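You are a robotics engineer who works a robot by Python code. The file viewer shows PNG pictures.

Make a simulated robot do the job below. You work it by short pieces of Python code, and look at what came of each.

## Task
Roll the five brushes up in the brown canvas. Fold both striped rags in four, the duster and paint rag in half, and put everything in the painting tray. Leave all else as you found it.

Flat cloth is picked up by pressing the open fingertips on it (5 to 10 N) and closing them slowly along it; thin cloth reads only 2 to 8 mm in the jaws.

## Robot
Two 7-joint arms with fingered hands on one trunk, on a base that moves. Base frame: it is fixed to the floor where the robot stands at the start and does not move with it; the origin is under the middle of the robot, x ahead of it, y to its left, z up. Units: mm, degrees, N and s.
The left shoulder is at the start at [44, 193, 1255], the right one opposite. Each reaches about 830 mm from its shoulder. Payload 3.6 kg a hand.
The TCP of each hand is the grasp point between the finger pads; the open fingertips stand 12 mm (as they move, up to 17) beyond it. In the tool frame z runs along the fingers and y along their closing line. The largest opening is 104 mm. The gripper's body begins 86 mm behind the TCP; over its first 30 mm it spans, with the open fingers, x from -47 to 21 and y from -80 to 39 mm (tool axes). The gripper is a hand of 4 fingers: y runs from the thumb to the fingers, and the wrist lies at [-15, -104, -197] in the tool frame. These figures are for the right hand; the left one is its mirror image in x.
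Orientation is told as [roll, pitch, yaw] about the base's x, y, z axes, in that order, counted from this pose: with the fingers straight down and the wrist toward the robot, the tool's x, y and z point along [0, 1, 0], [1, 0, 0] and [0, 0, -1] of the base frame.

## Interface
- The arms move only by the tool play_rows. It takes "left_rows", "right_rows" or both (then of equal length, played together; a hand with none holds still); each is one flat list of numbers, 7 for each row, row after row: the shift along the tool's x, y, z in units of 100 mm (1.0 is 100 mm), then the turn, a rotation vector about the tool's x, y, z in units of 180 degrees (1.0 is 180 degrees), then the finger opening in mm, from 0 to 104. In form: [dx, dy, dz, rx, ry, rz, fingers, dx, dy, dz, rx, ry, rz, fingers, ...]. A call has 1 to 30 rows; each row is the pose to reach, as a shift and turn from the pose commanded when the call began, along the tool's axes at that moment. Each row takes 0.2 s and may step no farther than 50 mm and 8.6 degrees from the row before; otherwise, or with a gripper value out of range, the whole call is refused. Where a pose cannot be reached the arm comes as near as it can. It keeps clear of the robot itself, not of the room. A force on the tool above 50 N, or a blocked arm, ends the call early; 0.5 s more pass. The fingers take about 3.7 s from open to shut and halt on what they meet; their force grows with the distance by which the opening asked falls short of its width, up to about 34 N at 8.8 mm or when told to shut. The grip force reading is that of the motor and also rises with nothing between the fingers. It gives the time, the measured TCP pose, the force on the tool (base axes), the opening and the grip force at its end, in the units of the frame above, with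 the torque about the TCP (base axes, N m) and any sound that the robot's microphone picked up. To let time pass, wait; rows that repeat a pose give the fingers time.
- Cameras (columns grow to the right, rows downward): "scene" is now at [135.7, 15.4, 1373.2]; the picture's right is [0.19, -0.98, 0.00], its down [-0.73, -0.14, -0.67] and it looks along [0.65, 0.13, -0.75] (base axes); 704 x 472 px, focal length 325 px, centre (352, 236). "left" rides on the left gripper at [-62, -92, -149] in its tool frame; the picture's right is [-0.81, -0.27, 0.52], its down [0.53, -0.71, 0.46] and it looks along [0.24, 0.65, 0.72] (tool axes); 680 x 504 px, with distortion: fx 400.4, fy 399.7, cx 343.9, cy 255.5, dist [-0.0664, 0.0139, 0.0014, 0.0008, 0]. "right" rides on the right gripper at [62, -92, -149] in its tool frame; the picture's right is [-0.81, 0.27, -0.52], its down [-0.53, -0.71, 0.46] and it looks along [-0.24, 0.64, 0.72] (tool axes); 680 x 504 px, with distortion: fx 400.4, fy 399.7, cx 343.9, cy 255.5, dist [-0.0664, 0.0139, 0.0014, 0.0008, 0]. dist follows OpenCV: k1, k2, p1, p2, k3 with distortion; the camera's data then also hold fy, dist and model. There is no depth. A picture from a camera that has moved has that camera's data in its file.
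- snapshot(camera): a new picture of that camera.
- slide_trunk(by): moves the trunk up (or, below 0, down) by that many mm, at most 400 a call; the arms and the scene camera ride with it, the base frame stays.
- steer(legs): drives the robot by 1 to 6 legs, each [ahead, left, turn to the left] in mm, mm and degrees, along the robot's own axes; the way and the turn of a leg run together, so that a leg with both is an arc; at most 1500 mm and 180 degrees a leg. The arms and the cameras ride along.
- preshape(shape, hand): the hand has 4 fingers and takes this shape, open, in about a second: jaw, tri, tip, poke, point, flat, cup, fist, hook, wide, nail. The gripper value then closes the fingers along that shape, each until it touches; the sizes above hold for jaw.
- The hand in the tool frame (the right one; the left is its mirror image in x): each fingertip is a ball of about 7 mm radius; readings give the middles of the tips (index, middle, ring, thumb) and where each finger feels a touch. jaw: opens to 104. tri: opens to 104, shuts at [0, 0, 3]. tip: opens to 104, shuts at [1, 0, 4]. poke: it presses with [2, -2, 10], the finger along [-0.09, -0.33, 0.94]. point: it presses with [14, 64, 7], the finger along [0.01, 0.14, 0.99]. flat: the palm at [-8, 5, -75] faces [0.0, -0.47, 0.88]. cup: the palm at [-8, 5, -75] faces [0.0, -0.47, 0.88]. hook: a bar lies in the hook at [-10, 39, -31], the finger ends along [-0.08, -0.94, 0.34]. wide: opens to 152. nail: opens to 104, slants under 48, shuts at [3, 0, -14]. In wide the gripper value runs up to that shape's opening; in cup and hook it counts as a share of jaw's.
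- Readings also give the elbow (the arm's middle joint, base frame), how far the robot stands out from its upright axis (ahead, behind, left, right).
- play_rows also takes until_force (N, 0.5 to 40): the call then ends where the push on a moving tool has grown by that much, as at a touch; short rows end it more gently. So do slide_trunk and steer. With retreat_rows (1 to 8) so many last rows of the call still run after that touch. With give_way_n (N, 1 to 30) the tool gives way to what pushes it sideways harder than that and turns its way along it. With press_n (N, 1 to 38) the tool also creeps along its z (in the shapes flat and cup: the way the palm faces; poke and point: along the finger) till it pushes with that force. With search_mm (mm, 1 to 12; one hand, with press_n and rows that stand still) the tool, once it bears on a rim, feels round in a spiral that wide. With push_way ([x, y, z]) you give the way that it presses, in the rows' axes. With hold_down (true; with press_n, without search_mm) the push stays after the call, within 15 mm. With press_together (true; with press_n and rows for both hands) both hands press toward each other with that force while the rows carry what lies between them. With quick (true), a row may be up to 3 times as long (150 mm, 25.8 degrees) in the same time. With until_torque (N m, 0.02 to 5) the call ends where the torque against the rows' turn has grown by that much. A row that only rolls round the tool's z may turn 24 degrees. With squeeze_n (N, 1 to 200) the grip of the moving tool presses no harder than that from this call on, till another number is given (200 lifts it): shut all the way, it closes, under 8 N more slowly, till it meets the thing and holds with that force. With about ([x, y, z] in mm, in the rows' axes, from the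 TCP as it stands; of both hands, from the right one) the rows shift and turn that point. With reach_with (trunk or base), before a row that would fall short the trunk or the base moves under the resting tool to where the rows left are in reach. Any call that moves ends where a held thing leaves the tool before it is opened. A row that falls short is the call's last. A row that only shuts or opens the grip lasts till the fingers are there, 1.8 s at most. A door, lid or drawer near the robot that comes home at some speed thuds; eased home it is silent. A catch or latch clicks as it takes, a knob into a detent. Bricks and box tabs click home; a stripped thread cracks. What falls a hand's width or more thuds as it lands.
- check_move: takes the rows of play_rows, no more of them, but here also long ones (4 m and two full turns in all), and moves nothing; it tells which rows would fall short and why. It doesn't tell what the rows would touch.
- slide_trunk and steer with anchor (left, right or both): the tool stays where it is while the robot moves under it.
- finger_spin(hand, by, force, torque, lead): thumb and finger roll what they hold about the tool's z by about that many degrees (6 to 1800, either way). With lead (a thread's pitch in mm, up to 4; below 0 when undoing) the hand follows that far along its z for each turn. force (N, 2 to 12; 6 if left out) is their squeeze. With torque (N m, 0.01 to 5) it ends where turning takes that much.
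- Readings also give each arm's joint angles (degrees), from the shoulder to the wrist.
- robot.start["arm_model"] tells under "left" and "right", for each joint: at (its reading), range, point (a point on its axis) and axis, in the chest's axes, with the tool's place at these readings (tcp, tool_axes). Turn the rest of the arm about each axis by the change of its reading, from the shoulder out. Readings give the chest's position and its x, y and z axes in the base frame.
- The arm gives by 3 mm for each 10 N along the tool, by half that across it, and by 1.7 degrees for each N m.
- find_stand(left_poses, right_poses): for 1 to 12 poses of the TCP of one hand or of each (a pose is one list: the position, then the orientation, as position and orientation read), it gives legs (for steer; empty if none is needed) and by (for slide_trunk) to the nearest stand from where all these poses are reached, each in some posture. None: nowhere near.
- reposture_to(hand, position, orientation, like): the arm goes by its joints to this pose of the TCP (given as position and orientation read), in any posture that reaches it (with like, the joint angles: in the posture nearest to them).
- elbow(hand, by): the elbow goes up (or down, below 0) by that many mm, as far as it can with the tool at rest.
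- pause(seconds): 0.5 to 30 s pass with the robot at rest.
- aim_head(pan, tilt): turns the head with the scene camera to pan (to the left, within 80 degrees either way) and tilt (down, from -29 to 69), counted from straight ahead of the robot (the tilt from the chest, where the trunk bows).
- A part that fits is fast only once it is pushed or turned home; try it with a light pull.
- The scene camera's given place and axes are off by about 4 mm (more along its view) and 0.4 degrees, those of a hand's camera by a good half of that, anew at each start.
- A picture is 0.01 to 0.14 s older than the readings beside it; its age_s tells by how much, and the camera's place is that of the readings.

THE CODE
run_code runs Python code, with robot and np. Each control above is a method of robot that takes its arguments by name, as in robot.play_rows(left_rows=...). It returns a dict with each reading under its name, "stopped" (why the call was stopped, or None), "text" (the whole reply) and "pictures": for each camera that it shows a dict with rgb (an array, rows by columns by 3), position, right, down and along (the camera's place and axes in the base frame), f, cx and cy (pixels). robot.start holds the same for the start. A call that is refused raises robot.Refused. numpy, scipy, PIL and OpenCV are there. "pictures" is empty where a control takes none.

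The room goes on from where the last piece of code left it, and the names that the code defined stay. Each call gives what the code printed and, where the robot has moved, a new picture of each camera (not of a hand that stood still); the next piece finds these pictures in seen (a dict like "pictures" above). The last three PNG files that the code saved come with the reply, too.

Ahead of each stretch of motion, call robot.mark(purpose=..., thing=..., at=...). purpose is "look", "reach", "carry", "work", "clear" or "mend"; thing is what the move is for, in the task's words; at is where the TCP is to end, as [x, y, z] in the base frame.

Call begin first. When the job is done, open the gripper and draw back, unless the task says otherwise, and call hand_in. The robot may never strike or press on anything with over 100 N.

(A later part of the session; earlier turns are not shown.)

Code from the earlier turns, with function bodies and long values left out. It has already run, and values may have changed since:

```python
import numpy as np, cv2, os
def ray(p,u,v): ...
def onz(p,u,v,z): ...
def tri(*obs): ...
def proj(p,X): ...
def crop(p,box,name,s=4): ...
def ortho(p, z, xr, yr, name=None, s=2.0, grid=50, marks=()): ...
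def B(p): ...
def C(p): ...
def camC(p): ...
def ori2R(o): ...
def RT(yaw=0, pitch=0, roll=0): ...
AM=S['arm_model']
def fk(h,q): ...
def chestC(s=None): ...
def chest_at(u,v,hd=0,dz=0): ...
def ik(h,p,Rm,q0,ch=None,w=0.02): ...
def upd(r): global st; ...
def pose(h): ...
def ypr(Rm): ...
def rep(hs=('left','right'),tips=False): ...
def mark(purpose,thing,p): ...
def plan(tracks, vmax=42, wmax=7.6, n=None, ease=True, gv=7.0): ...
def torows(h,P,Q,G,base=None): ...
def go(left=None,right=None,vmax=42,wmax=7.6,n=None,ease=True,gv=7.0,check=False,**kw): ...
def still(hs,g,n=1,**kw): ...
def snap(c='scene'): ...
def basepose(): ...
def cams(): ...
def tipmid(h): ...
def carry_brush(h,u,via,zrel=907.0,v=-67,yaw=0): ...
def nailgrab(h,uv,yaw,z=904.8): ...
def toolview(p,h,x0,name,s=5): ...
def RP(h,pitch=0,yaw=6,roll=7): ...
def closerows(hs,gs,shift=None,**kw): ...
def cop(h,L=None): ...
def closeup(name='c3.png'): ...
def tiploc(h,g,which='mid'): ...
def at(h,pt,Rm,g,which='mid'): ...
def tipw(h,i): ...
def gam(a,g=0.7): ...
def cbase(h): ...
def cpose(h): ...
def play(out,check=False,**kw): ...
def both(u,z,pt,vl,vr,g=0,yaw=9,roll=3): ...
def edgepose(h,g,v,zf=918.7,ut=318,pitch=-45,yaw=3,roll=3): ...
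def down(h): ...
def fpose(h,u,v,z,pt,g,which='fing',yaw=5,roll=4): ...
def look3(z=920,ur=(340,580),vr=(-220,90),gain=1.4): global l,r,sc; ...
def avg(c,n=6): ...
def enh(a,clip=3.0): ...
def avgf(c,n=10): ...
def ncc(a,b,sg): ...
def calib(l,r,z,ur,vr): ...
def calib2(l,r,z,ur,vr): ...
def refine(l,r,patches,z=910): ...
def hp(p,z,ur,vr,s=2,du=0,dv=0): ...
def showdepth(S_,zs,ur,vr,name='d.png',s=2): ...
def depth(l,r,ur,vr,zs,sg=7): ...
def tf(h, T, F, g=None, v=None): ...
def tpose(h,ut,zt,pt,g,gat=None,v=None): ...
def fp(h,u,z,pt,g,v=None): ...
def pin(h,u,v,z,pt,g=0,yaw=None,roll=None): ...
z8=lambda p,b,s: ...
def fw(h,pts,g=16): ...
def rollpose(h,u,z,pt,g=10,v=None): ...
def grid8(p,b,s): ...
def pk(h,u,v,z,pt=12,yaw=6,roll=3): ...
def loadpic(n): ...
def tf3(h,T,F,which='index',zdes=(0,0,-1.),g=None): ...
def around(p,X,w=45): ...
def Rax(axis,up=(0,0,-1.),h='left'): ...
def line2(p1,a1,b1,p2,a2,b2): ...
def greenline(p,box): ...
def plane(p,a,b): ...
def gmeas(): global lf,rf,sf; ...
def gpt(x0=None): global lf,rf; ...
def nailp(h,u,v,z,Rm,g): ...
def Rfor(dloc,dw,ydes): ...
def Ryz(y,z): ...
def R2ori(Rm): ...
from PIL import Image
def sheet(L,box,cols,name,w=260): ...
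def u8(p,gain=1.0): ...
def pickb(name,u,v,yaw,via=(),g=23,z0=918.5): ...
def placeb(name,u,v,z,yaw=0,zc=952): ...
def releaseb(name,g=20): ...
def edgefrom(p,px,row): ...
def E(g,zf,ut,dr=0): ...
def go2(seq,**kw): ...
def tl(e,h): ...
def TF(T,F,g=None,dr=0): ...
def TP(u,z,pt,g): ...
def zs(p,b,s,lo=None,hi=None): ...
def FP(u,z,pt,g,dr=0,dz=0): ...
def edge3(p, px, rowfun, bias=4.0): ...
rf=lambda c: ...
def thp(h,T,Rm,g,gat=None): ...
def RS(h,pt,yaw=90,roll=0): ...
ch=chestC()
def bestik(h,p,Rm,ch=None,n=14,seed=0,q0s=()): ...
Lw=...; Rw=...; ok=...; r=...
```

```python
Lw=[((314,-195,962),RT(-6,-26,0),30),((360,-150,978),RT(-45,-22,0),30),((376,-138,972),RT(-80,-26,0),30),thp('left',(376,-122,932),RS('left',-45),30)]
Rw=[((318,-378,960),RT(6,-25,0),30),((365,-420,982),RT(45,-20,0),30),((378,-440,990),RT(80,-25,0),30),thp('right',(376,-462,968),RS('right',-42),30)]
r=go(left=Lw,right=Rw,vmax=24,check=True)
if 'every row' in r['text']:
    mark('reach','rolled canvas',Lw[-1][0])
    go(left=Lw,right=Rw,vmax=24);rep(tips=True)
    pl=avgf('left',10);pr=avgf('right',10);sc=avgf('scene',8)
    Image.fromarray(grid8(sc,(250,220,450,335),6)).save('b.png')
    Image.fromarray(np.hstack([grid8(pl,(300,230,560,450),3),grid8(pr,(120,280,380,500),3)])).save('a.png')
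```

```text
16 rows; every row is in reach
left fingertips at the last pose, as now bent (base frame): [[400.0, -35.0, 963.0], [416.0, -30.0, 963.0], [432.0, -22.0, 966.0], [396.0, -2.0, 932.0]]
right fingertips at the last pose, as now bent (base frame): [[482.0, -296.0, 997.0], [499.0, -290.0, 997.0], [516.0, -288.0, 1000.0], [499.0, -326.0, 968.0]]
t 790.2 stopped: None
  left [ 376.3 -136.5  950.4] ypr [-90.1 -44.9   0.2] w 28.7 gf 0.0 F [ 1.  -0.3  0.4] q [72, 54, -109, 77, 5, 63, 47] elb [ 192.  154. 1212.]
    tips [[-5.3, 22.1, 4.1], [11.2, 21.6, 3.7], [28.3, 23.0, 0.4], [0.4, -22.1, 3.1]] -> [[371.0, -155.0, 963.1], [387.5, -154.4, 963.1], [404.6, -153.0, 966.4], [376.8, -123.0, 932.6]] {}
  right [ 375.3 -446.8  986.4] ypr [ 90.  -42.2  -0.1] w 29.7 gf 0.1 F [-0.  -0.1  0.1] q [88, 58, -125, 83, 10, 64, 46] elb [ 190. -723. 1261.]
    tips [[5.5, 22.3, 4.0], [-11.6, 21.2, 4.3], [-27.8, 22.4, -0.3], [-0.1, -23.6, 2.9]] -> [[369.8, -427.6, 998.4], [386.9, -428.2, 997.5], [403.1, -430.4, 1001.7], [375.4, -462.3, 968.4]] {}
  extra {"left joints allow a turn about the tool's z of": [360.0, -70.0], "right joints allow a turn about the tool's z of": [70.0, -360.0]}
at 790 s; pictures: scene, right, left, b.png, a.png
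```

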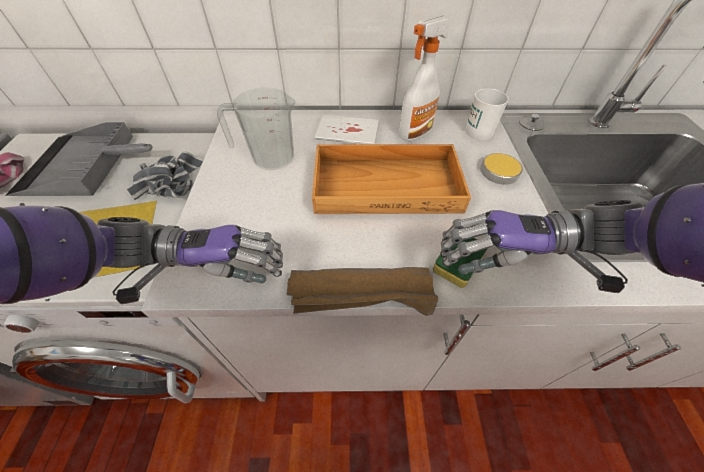

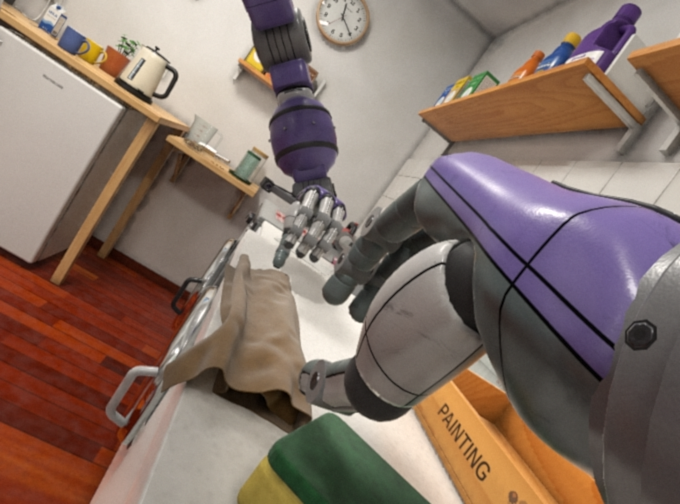

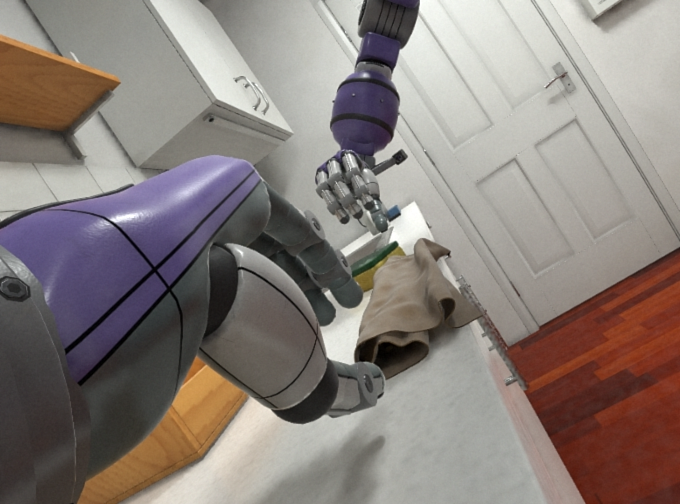

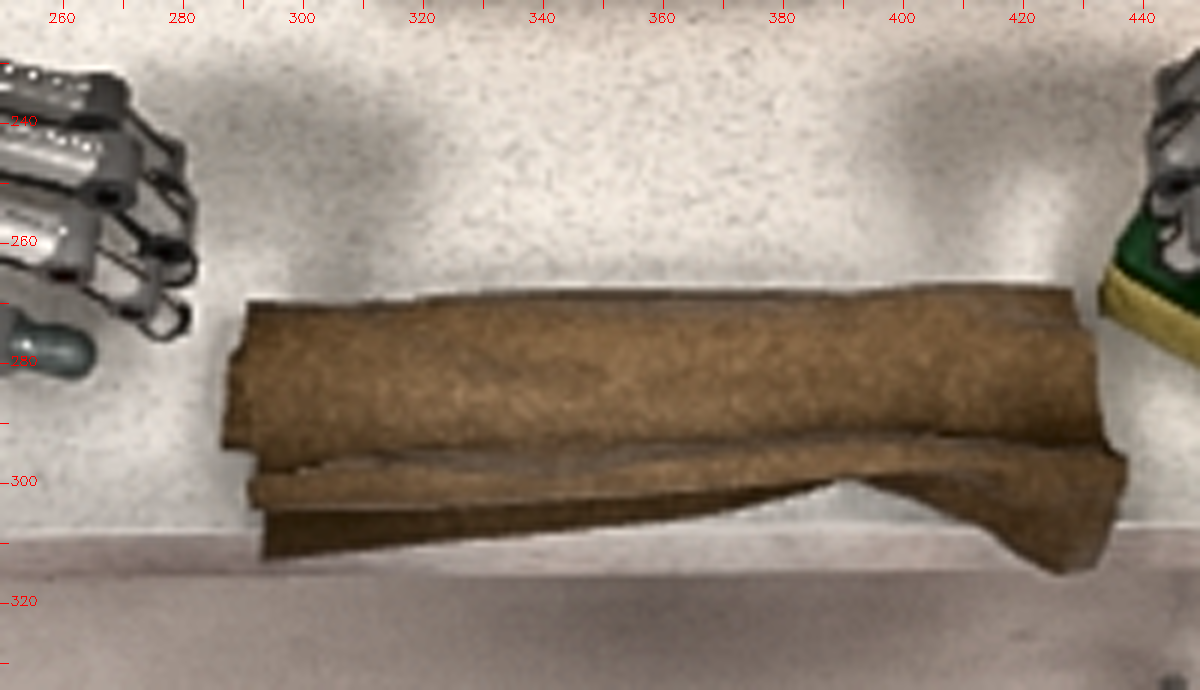

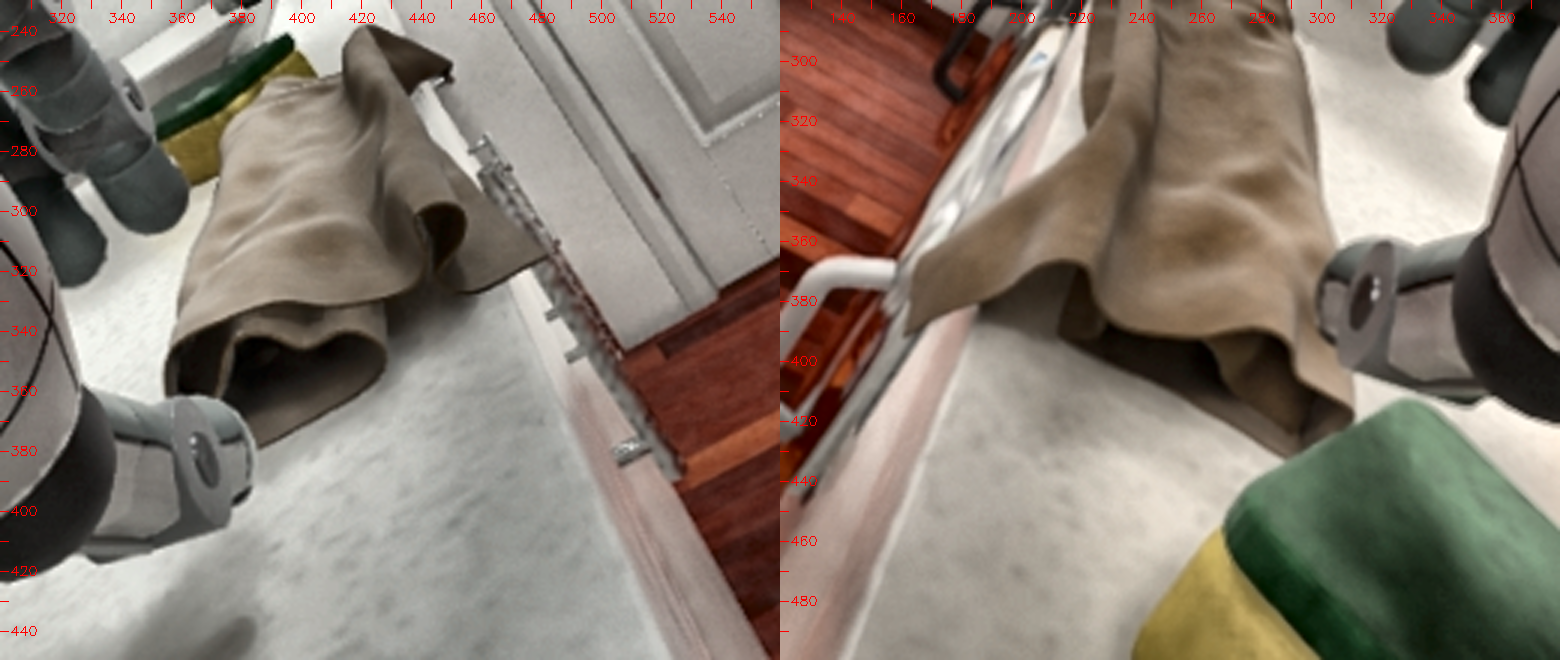

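```python
def side(p,v,ur,zr,s=8,gain=1.6,gamma=0.7):
    us=np.arange(ur[0],ur[1],1/s);zz=np.arange(zr[1],zr[0],-1/s);U,Z=np.meshgrid(us,zz)
    uv=proj(p,np.stack([U.ravel(),np.full(U.size,v),Z.ravel()],1)).astype(np.float32)
    a=cv2.remap(p['rgb'].astype(np.float32),uv[:,0].reshape(U.shape),uv[:,1].reshape(U.shape),cv2.INTER_CUBIC)
    a=(np.clip(a*gain/255,0,1)**gamma*255).astype(np.uint8);b=a.copy()
    for u in range(int(np.ceil(ur[0]/10))*10,ur[1],10): cv2.line(b,(int((u-ur[0])*s),0),(int((u-ur[0])*s),b.shape[0]),(0,255,255),1)
    for z in range(int(np.ceil(zr[0]/10))*10,zr[1],10): cv2.line(b,(0,int((zr[1]-z)*s)),(b.shape[1],int((zr[1]-z)*s)),(0,255,255),1)
    a=cv2.addWeighted(a,.7,b,.3,0)
    for u in range(int(np.ceil(ur[0]/10))*10,ur[1],10): cv2.putText(a,str(u),(int((u-ur[0])*s)+2,12),0,.42,(255,0,0),1)
    for z in range(int(np.ceil(zr[0]/10))*10,zr[1],10): cv2.putText(a,str(z),(2,int((zr[1]-z)*s)-2),0,.42,(255,0,0),1)
    return a
print(tri((pl,428,346),(sc,286.6,294)),tri((pl,483,317),(sc,293.3,312.7)),tri((pr,162,391),(sc,432,314)))
Image.fromarray(np.vstack([side(pl,-166,(300,430),(895,960)),side(pr,-408,(300,430),(895,960))])).save('a.png')
print(pl['position'],pr['position'])
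```

```text
(array([ 354.8, -163.5,  916.4]), [1.9, 1.9]) (array([ 323.6, -177.5,  909.9]), [1.3, 1.3]) (array([ 325.7, -415. ,  899.3]), [1.6, 1.6])
[313.03545572  33.93322062 990.2       ] [ 313.29772285 -615.17430608 1034.9       ]
at 790 s; pictures: a.png
```

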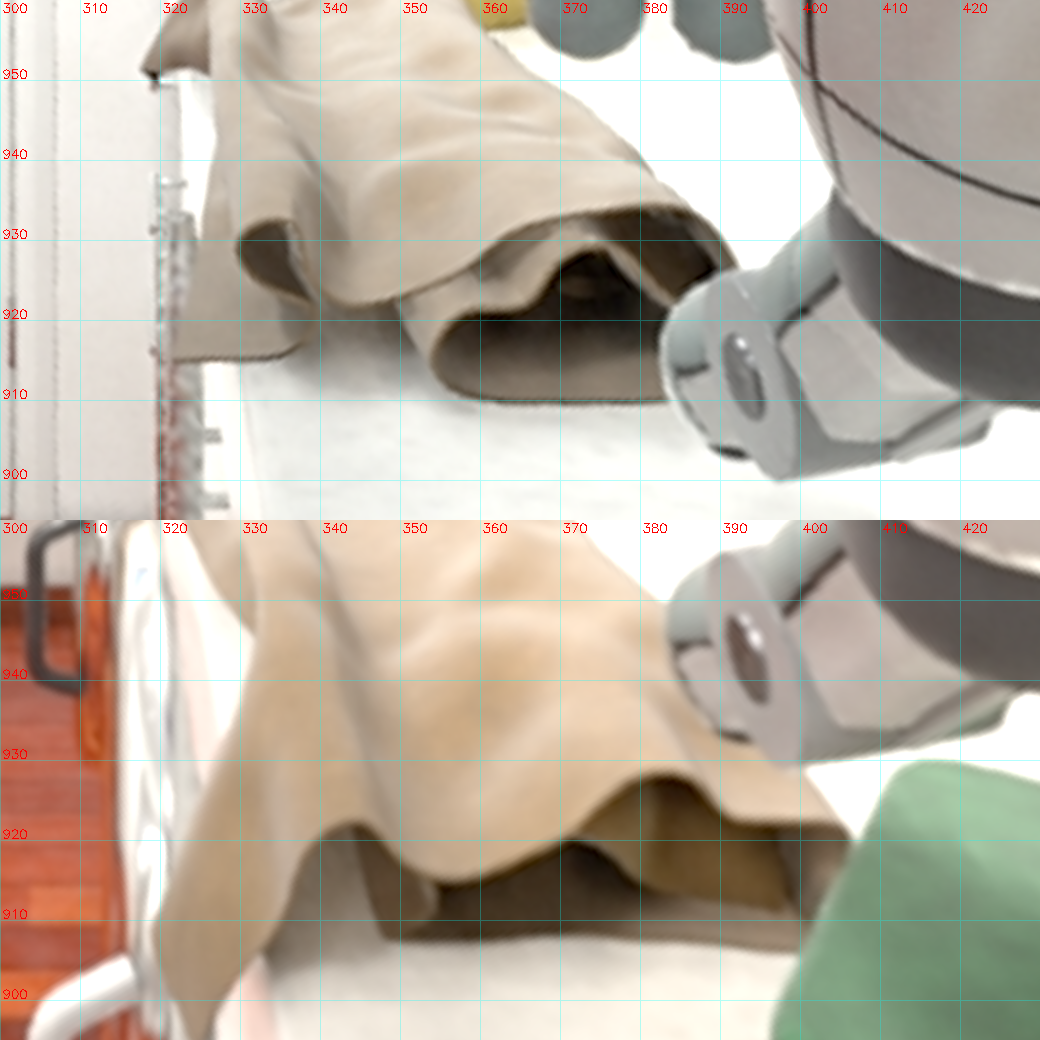

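```python
RL=RS('left',-45)
mark('reach','rolled canvas',thp('left',(373,-178,929),RL,26)[0])
go(left=[thp('left',(373,-146,922),RL,29),thp('left',(373,-158,920),RL,29)],vmax=12)
go(left=[thp('left',(373,-170,920),RL,29),thp('left',(373,-177,922),RL,29),thp('left',(373,-179,928),RL,29)],vmax=5,ease=False);rep(['left'],tips=True)
pl=avgf('left',8);sc=avgf('scene',6)
Image.fromarray(grid8(sc,(250,220,450,335),6)).save('b.png')
Image.fromarray(grid8(pl,(280,230,540,450),4.5)).save('a.png')
```

```text
t 793.2 stopped: None
  left [ 373.  -191.9  945.7] ypr [-90.1 -45.2   0.2] w 28.7 gf 0.1 F [ 1.1 -0.5  0.3] q [70, 51, -107, 82, 6, 55, 46] elb [ 203.  139. 1200.]
    tips [[-5.3, 22.1, 4.1], [11.2, 21.6, 3.7], [28.3, 23.0, 0.4], [0.4, -22.1, 3.1]] -> [[367.7, -210.4, 958.5], [384.2, -209.7, 958.4], [401.3, -208.4, 961.8], [373.5, -178.5, 927.8]] {}
  extra {"left joints allow a turn about the tool's z of": [240.0, -60.0]}
at 793 s; pictures: scene, left, b.png, a.png
```

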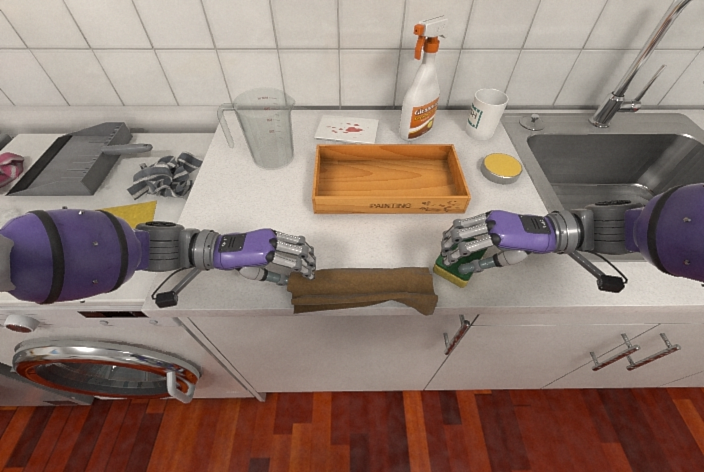

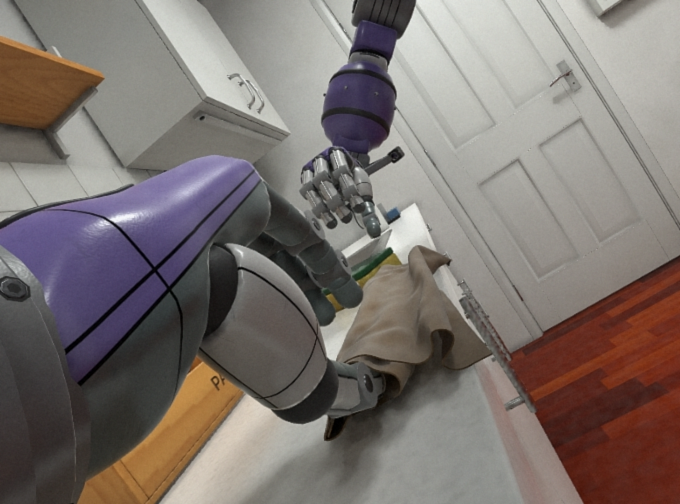

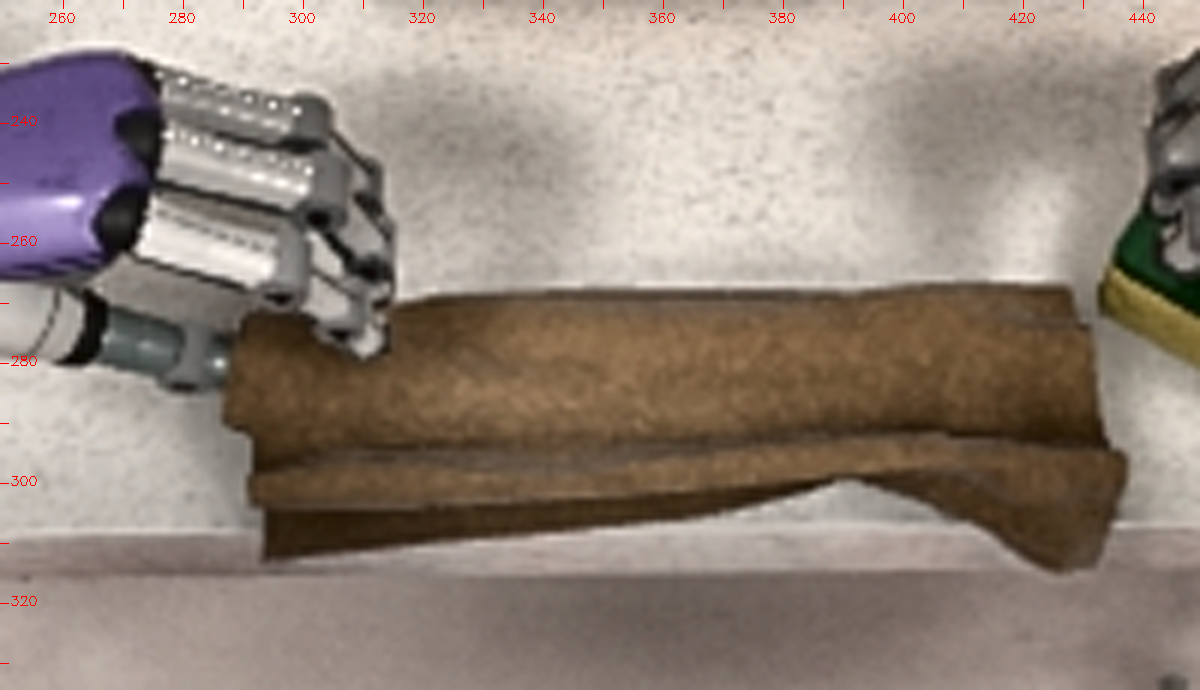

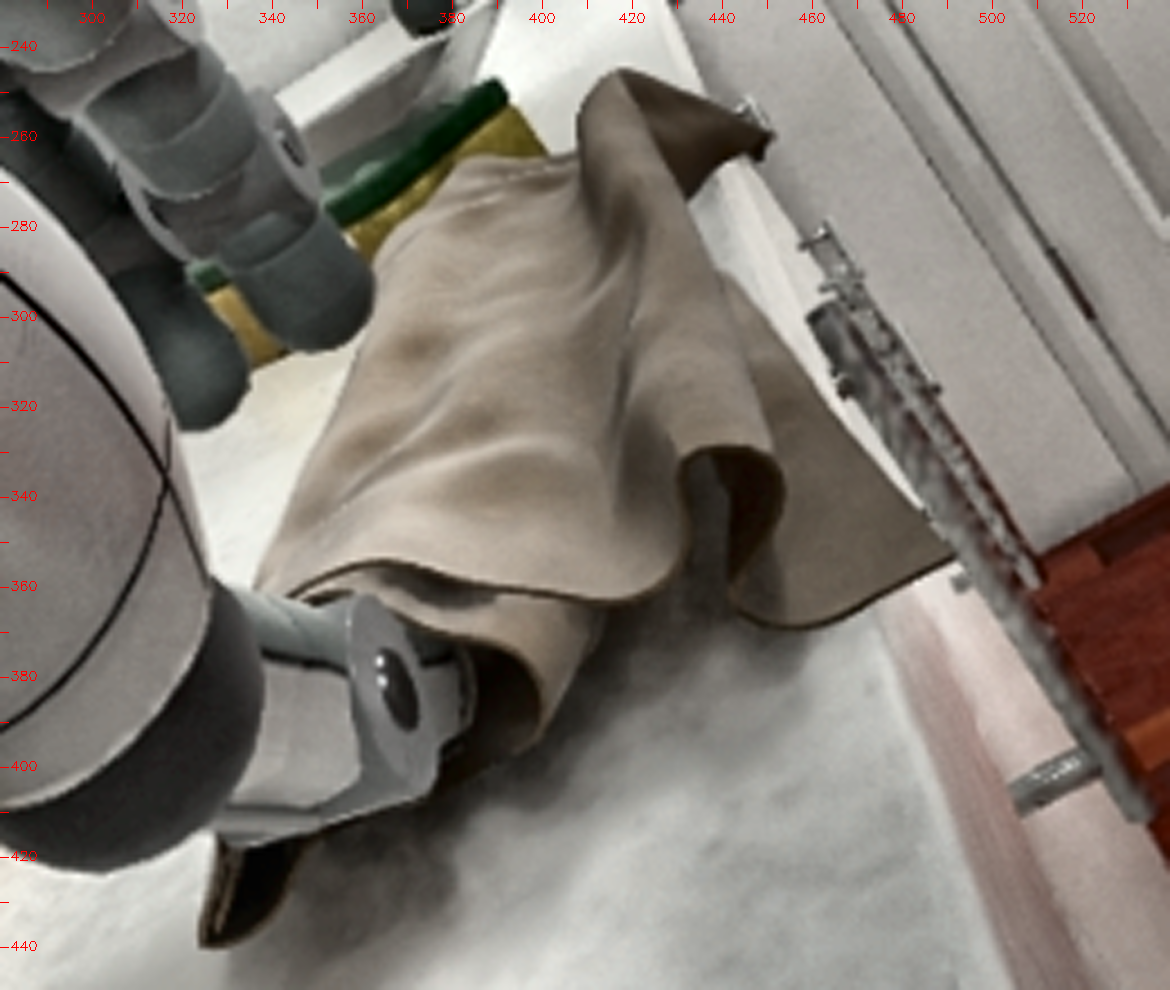

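```python
mark('reach','rolled canvas',thp('left',(373,-180,934),RL,0)[0])
go(left=[thp('left',(373,-180,932),RL,14),thp('left',(373,-180,934),RL,0)],n=6,ease=False,squeeze_n=20);still('left',0,3);rep(['left'],tips=True)
pl=avgf('left',6)
Image.fromarray(grid8(pl,(280,230,540,450),4.5)).save('a.png')
```

```text
t 796.0 stopped: None
  left [ 372.9 -184.   941. ] ypr [-89.6 -44.8  -0.6] w 0.0 gf 20.1 F [ 1.4 -0.5  0.3] q [70, 51, -107, 81, 6, 56, 47] elb [ 202.  140. 1199.]
    tips [[-7.0, 2.6, 4.4], [12.6, -1.2, 4.1], [27.7, 0.0, -0.4], [0.2, -9.5, 3.3]] -> [[365.9, -188.9, 939.8], [385.5, -186.0, 937.2], [400.6, -183.7, 941.1], [373.0, -179.6, 932.0]] {}
  extra {'left_mean force': [1.46, -0.03, 0.32], 'right_mean force': [0.11, 0.02, 0.11], "left joints allow a turn about the tool's z of": [240.0, -70.0]}
at 796 s; pictures: scene, left, a.png
```

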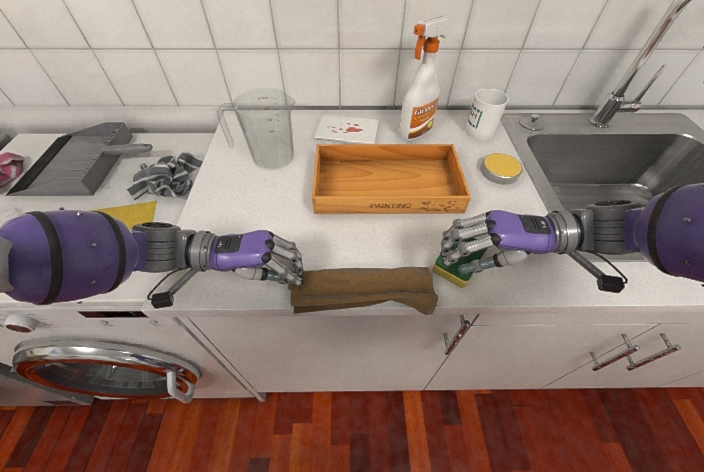

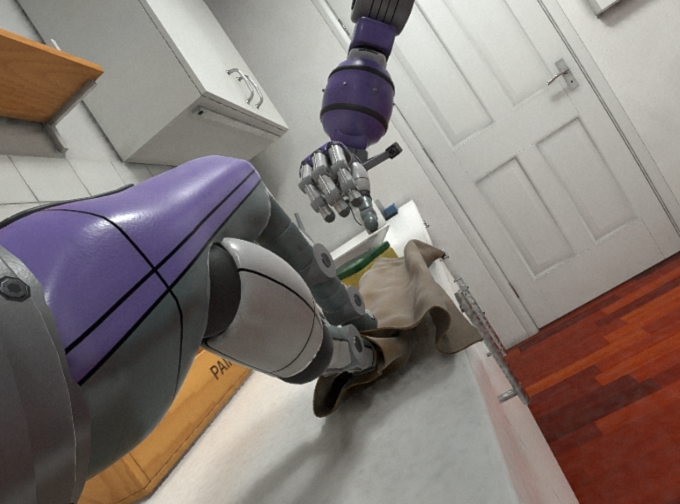

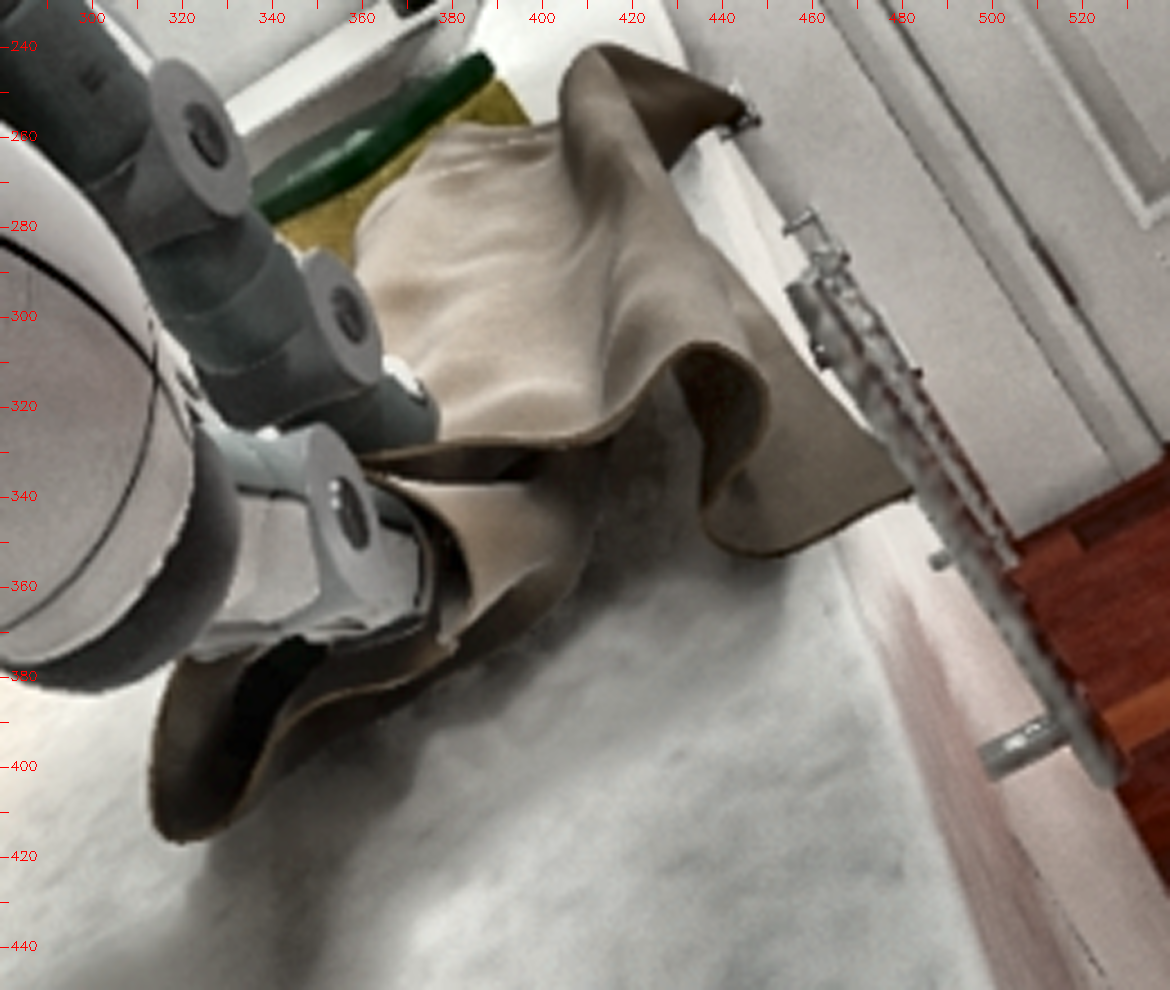

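```python
RR=RS('right',-45)
p,Rm=pose('left')
Lw=[(p+[4,40,-2],Rm,0),(p+[10,85,-2],Rm,0),(p+[12,112,-2],Rm,0)]
Rw=[thp('right',(378,-420,968),RS('right',-43),30),thp('right',(378,-372,958),RS('right',-44),30),thp('right',(378,-338,938),RR,30)]
r=go(left=Lw,right=Rw,vmax=11,check=True)
if 'every row' in r['text']:
    mark('carry','rolled canvas',Lw[-1][0])
    go(left=Lw,right=Rw,vmax=11);rep(tips=True)
    pl=avgf('left',6);pr=avgf('right',10);sc=avgf('scene',8)
    Image.fromarray(grid8(sc,(200,220,400,335),6)).save('b.png')
    Image.fromarray(np.vstack([np.array(Image.fromarray(grid8(pr,(150,270,410,420),4))),side(pr,-296,(300,430),(895,960))])).save('a.png')
```

```text
14 rows; every row is in reach
left fingertips at the last pose, as now bent (base frame): [[384.0, 42.0, 938.0], [402.0, 51.0, 935.0], [416.0, 57.0, 939.0], [388.0, 52.0, 930.0]]
right fingertips at the last pose, as now bent (base frame): [[447.0, -178.0, 968.0], [463.0, -173.0, 968.0], [480.0, -171.0, 971.0], [463.0, -207.0, 937.0]]
t 799.4 stopped: None
  left [385.8 -72.1 938.8] ypr [-89.6 -44.8  -0.6] w 0.0 gf 20.1 F [ 1.2 -0.7  0.3] q [70, 54, -109, 63, 5, 77, 47] elb [ 192.  150. 1205.]
    tips [[-7.0, 2.6, 4.4], [12.6, -1.2, 4.1], [27.7, 0.0, -0.4], [0.2, -9.5, 3.3]] -> [[378.8, -77.1, 937.6], [398.4, -74.2, 935.0], [413.5, -71.9, 938.9], [386.0, -67.7, 929.8]] {}
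  right [ 377.4 -323.8  954.8] ypr [ 90.  -44.7   0.2] w 29.7 gf 0.2 F [ 0.1 -0.3  0.2] q [78, 46, -117, 85, 16, 50, 41] elb [ 231. -674. 1218.]
    tips [[5.5, 22.3, 4.0], [-11.6, 21.2, 4.3], [-27.8, 22.4, -0.3], [-0.1, -23.6, 2.9]] -> [[371.9, -305.1, 967.7], [389.0, -305.7, 966.6], [405.2, -308.0, 970.7], [377.5, -338.5, 936.1]] {}
  extra {"left joints allow a turn about the tool's z of": [360.0, -280.0], "right joints allow a turn about the tool's z of": [50.0, -240.0]}
at 802 s; pictures: scene, right, left, b.png, a.png
```

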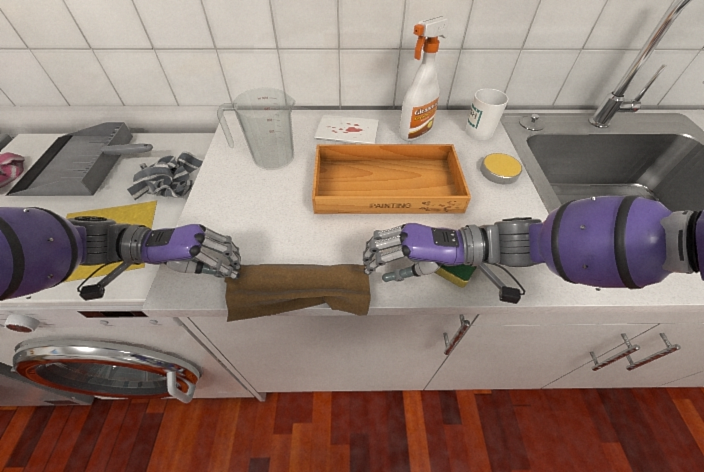

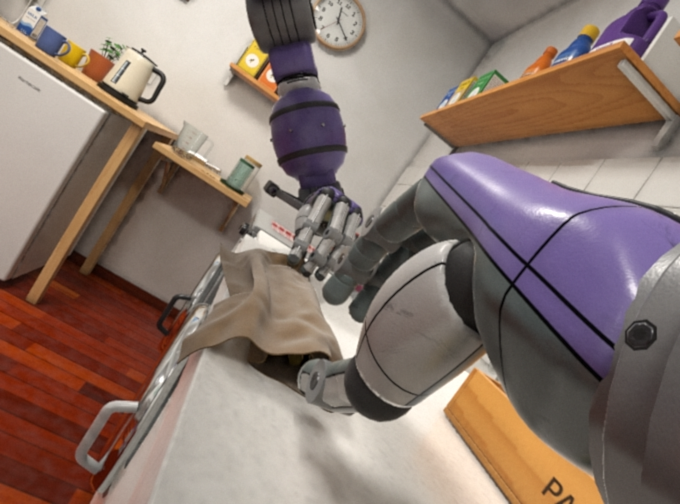

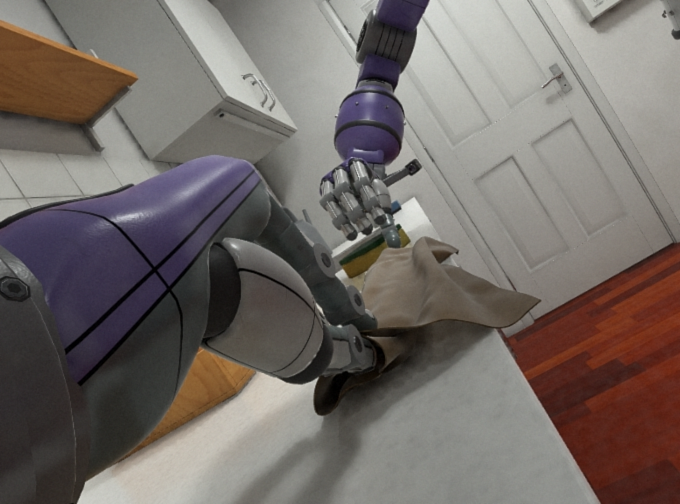

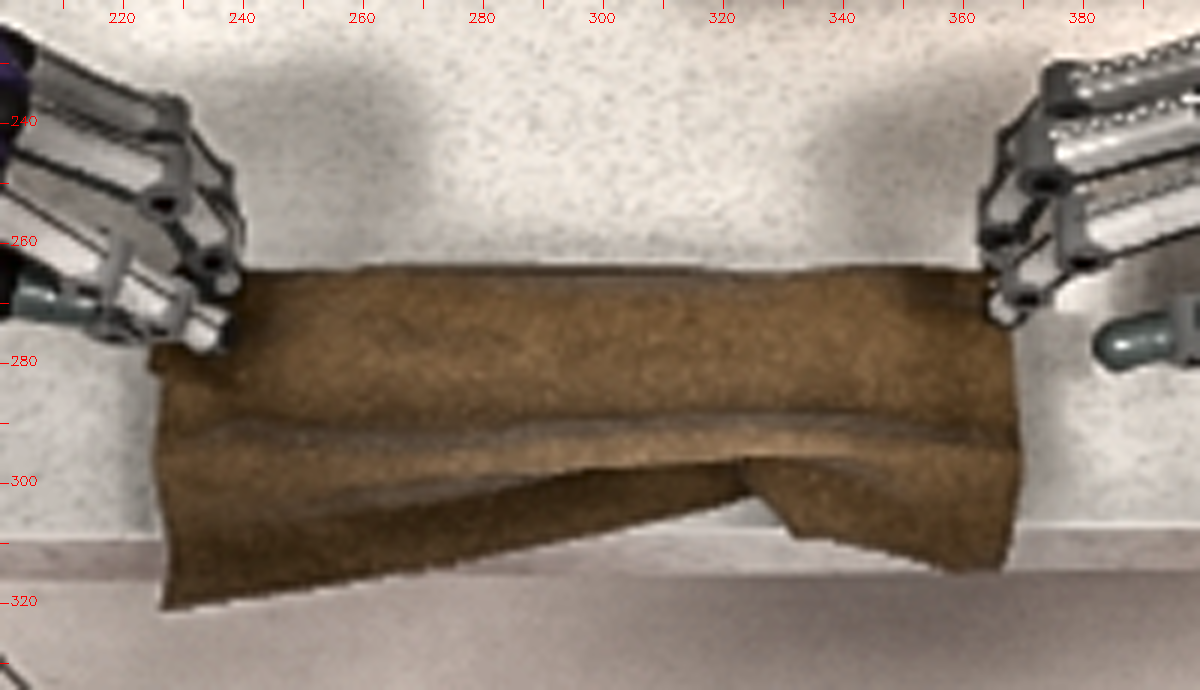

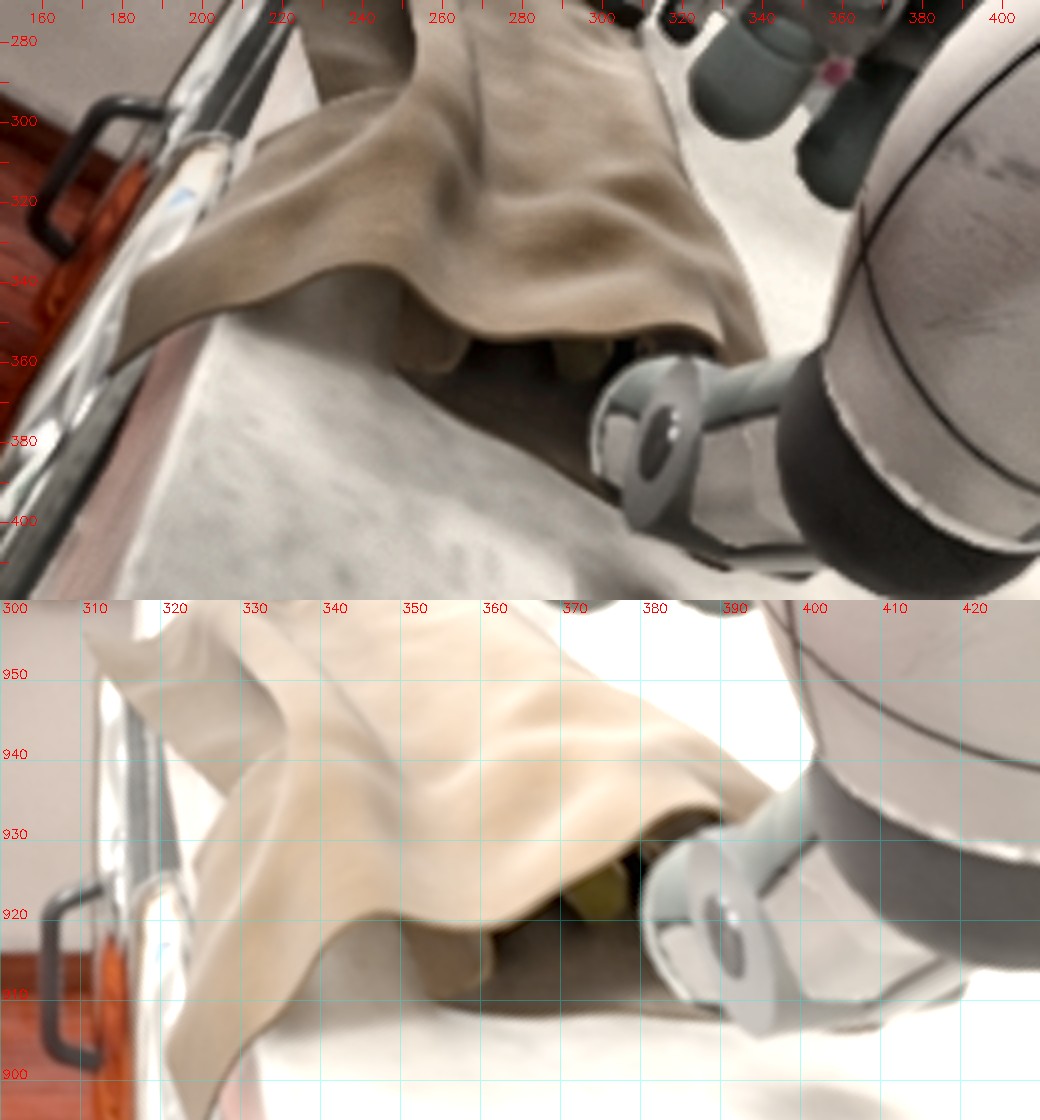

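```python
mark('reach','rolled canvas',thp('right',(378,-283,928),RR,29)[0])
go(right=[thp('right',(378,-322,925),RR,30),thp('right',(378,-308,920),RR,30)],vmax=9,until_force=4)
pr0=avgf('right',6)
go(right=[thp('right',(378,-292,919.5),RR,30),thp('right',(378,-284,920.5),RR,30),thp('right',(378,-282,927),RR,30)],vmax=5,ease=False);rep(['right'],tips=True)
pr=avgf('right',8);sc=avgf('scene',6)
Image.fromarray(grid8(sc,(200,220,400,335),6)).save('b.png')
g_=lambda p:{**p,'rgb':(np.clip(p['rgb']/255*1.5,0,1)**0.65*255)}
Image.fromarray(np.hstack([grid8(g_(pr0),(200,290,400,460),4),grid8(g_(pr),(200,290,400,460),4)])).save('a.png')
```

```text
t 805.5 stopped: None
  right [ 378.  -267.9  944.7] ypr [ 89.5 -45.2   0.3] w 29.7 gf 0.0 F [ 0.3 -0.2  0.2] q [76, 39, -116, 84, 21, 44, 38] elb [ 249. -644. 1201.]
    tips [[5.5, 22.3, 4.0], [-11.6, 21.2, 4.3], [-27.8, 22.4, -0.3], [-0.1, -23.6, 2.9]] -> [[372.7, -249.3, 957.7], [389.8, -250.0, 956.7], [406.0, -252.5, 960.7], [378.0, -282.5, 925.9]] {}
  extra {"right joints allow a turn about the tool's z of": [50.0, -230.0]}
at 806 s; pictures: scene, right, b.png, a.png
```

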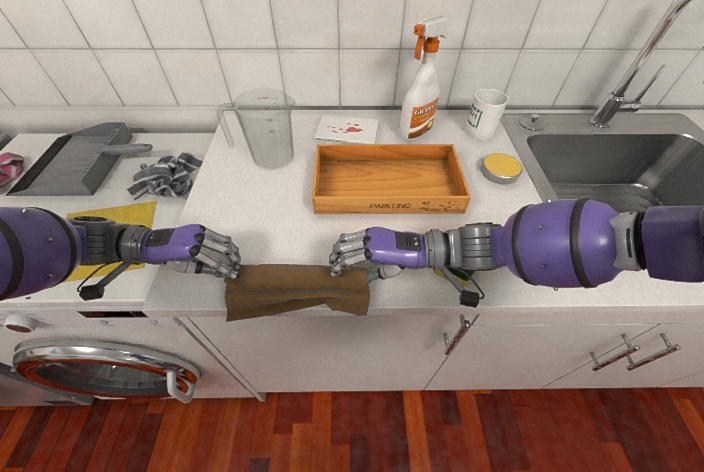

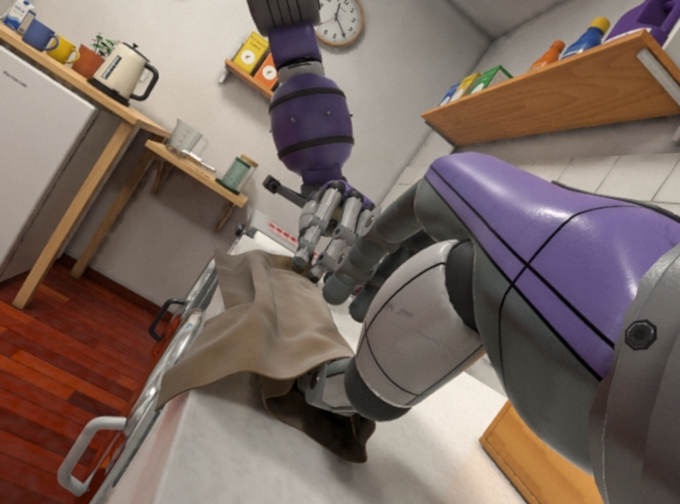

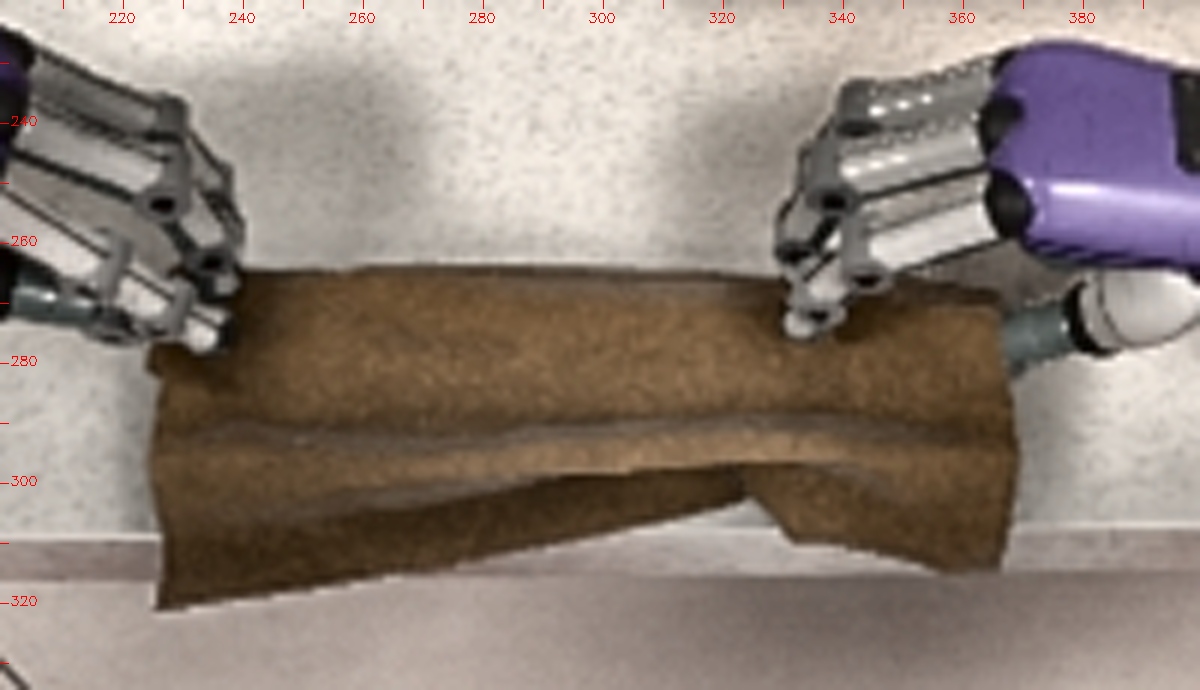

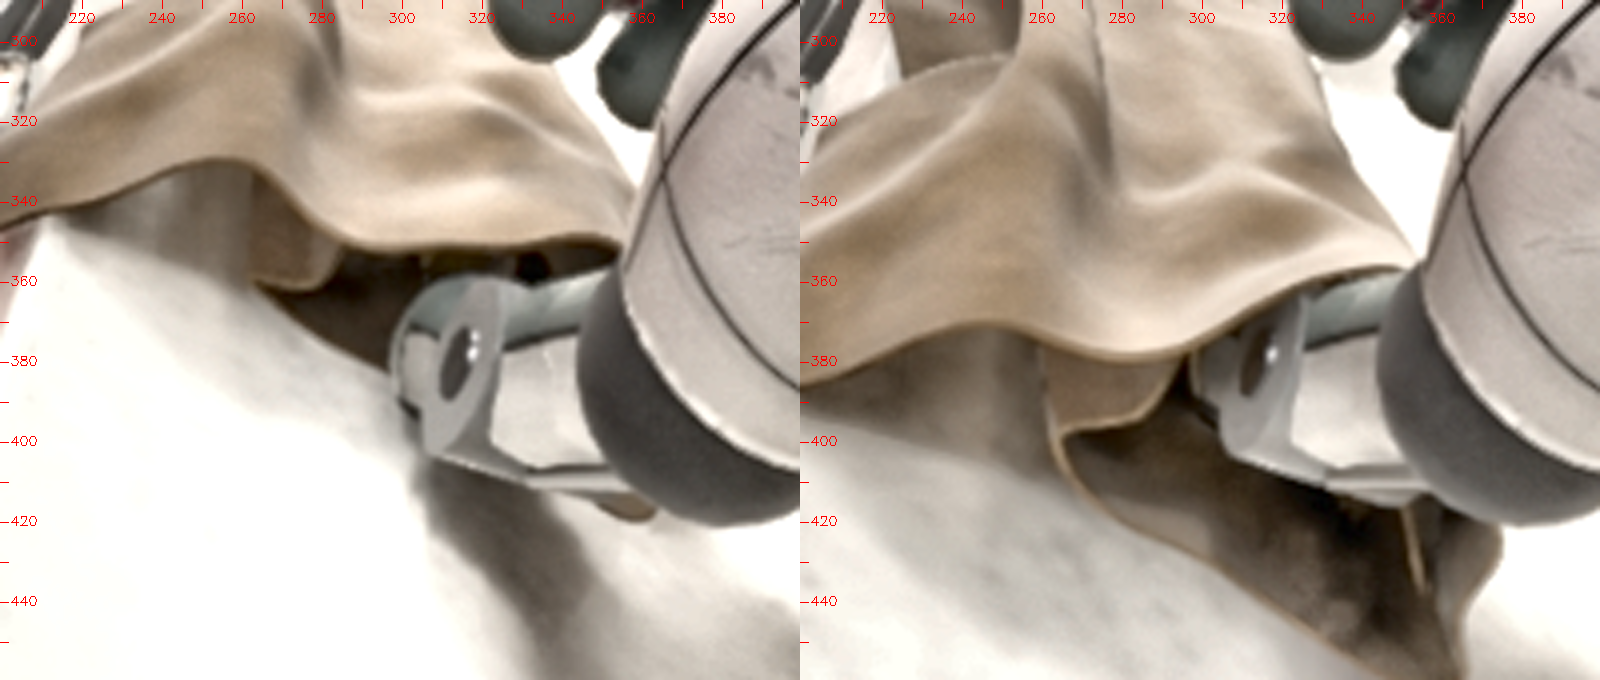

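```python
mark('reach','rolled canvas',thp('right',(378,-278,938),RR,0)[0])
go(right=[thp('right',(378,-281.5,934),RR,24),thp('right',(378,-278.5,938),RR,12),thp('right',(378,-278,938),RR,0)],n=7,ease=False,squeeze_n=20);still('right',0,3);rep(['right'],tips=True)
pr=avgf('right',8);sc=avgf('scene',6)
Image.fromarray(grid8(g_(pr),(200,280,400,450),5)).save('a.png')
Image.fromarray(grid8(sc,(200,220,400,335),6)).save('b.png')
```

```text
t 809.0 stopped: None
  right [ 378.4 -275.   945.5] ypr [ 90.1 -44.7   0.2] w 0.0 gf 19.9 F [0.1 0.3 0.3] q [77, 39, -117, 84, 20, 45, 39] elb [ 248. -647. 1205.]
    tips [[6.8, 4.2, 4.0], [-10.6, 2.0, 4.9], [-27.7, -0.3, 0.2], [-0.6, -6.9, 4.4]] -> [[371.6, -269.2, 945.6], [389.0, -270.1, 943.4], [406.1, -274.9, 945.1], [379.0, -276.8, 937.5]] {}
  extra {'left_mean force': [1.44, -0.08, 0.25], 'right_mean force': [0.11, 0.24, 0.34], "right joints allow a turn about the tool's z of": [50.0, -230.0]}
at 811 s; pictures: scene, right, a.png, b.png
```

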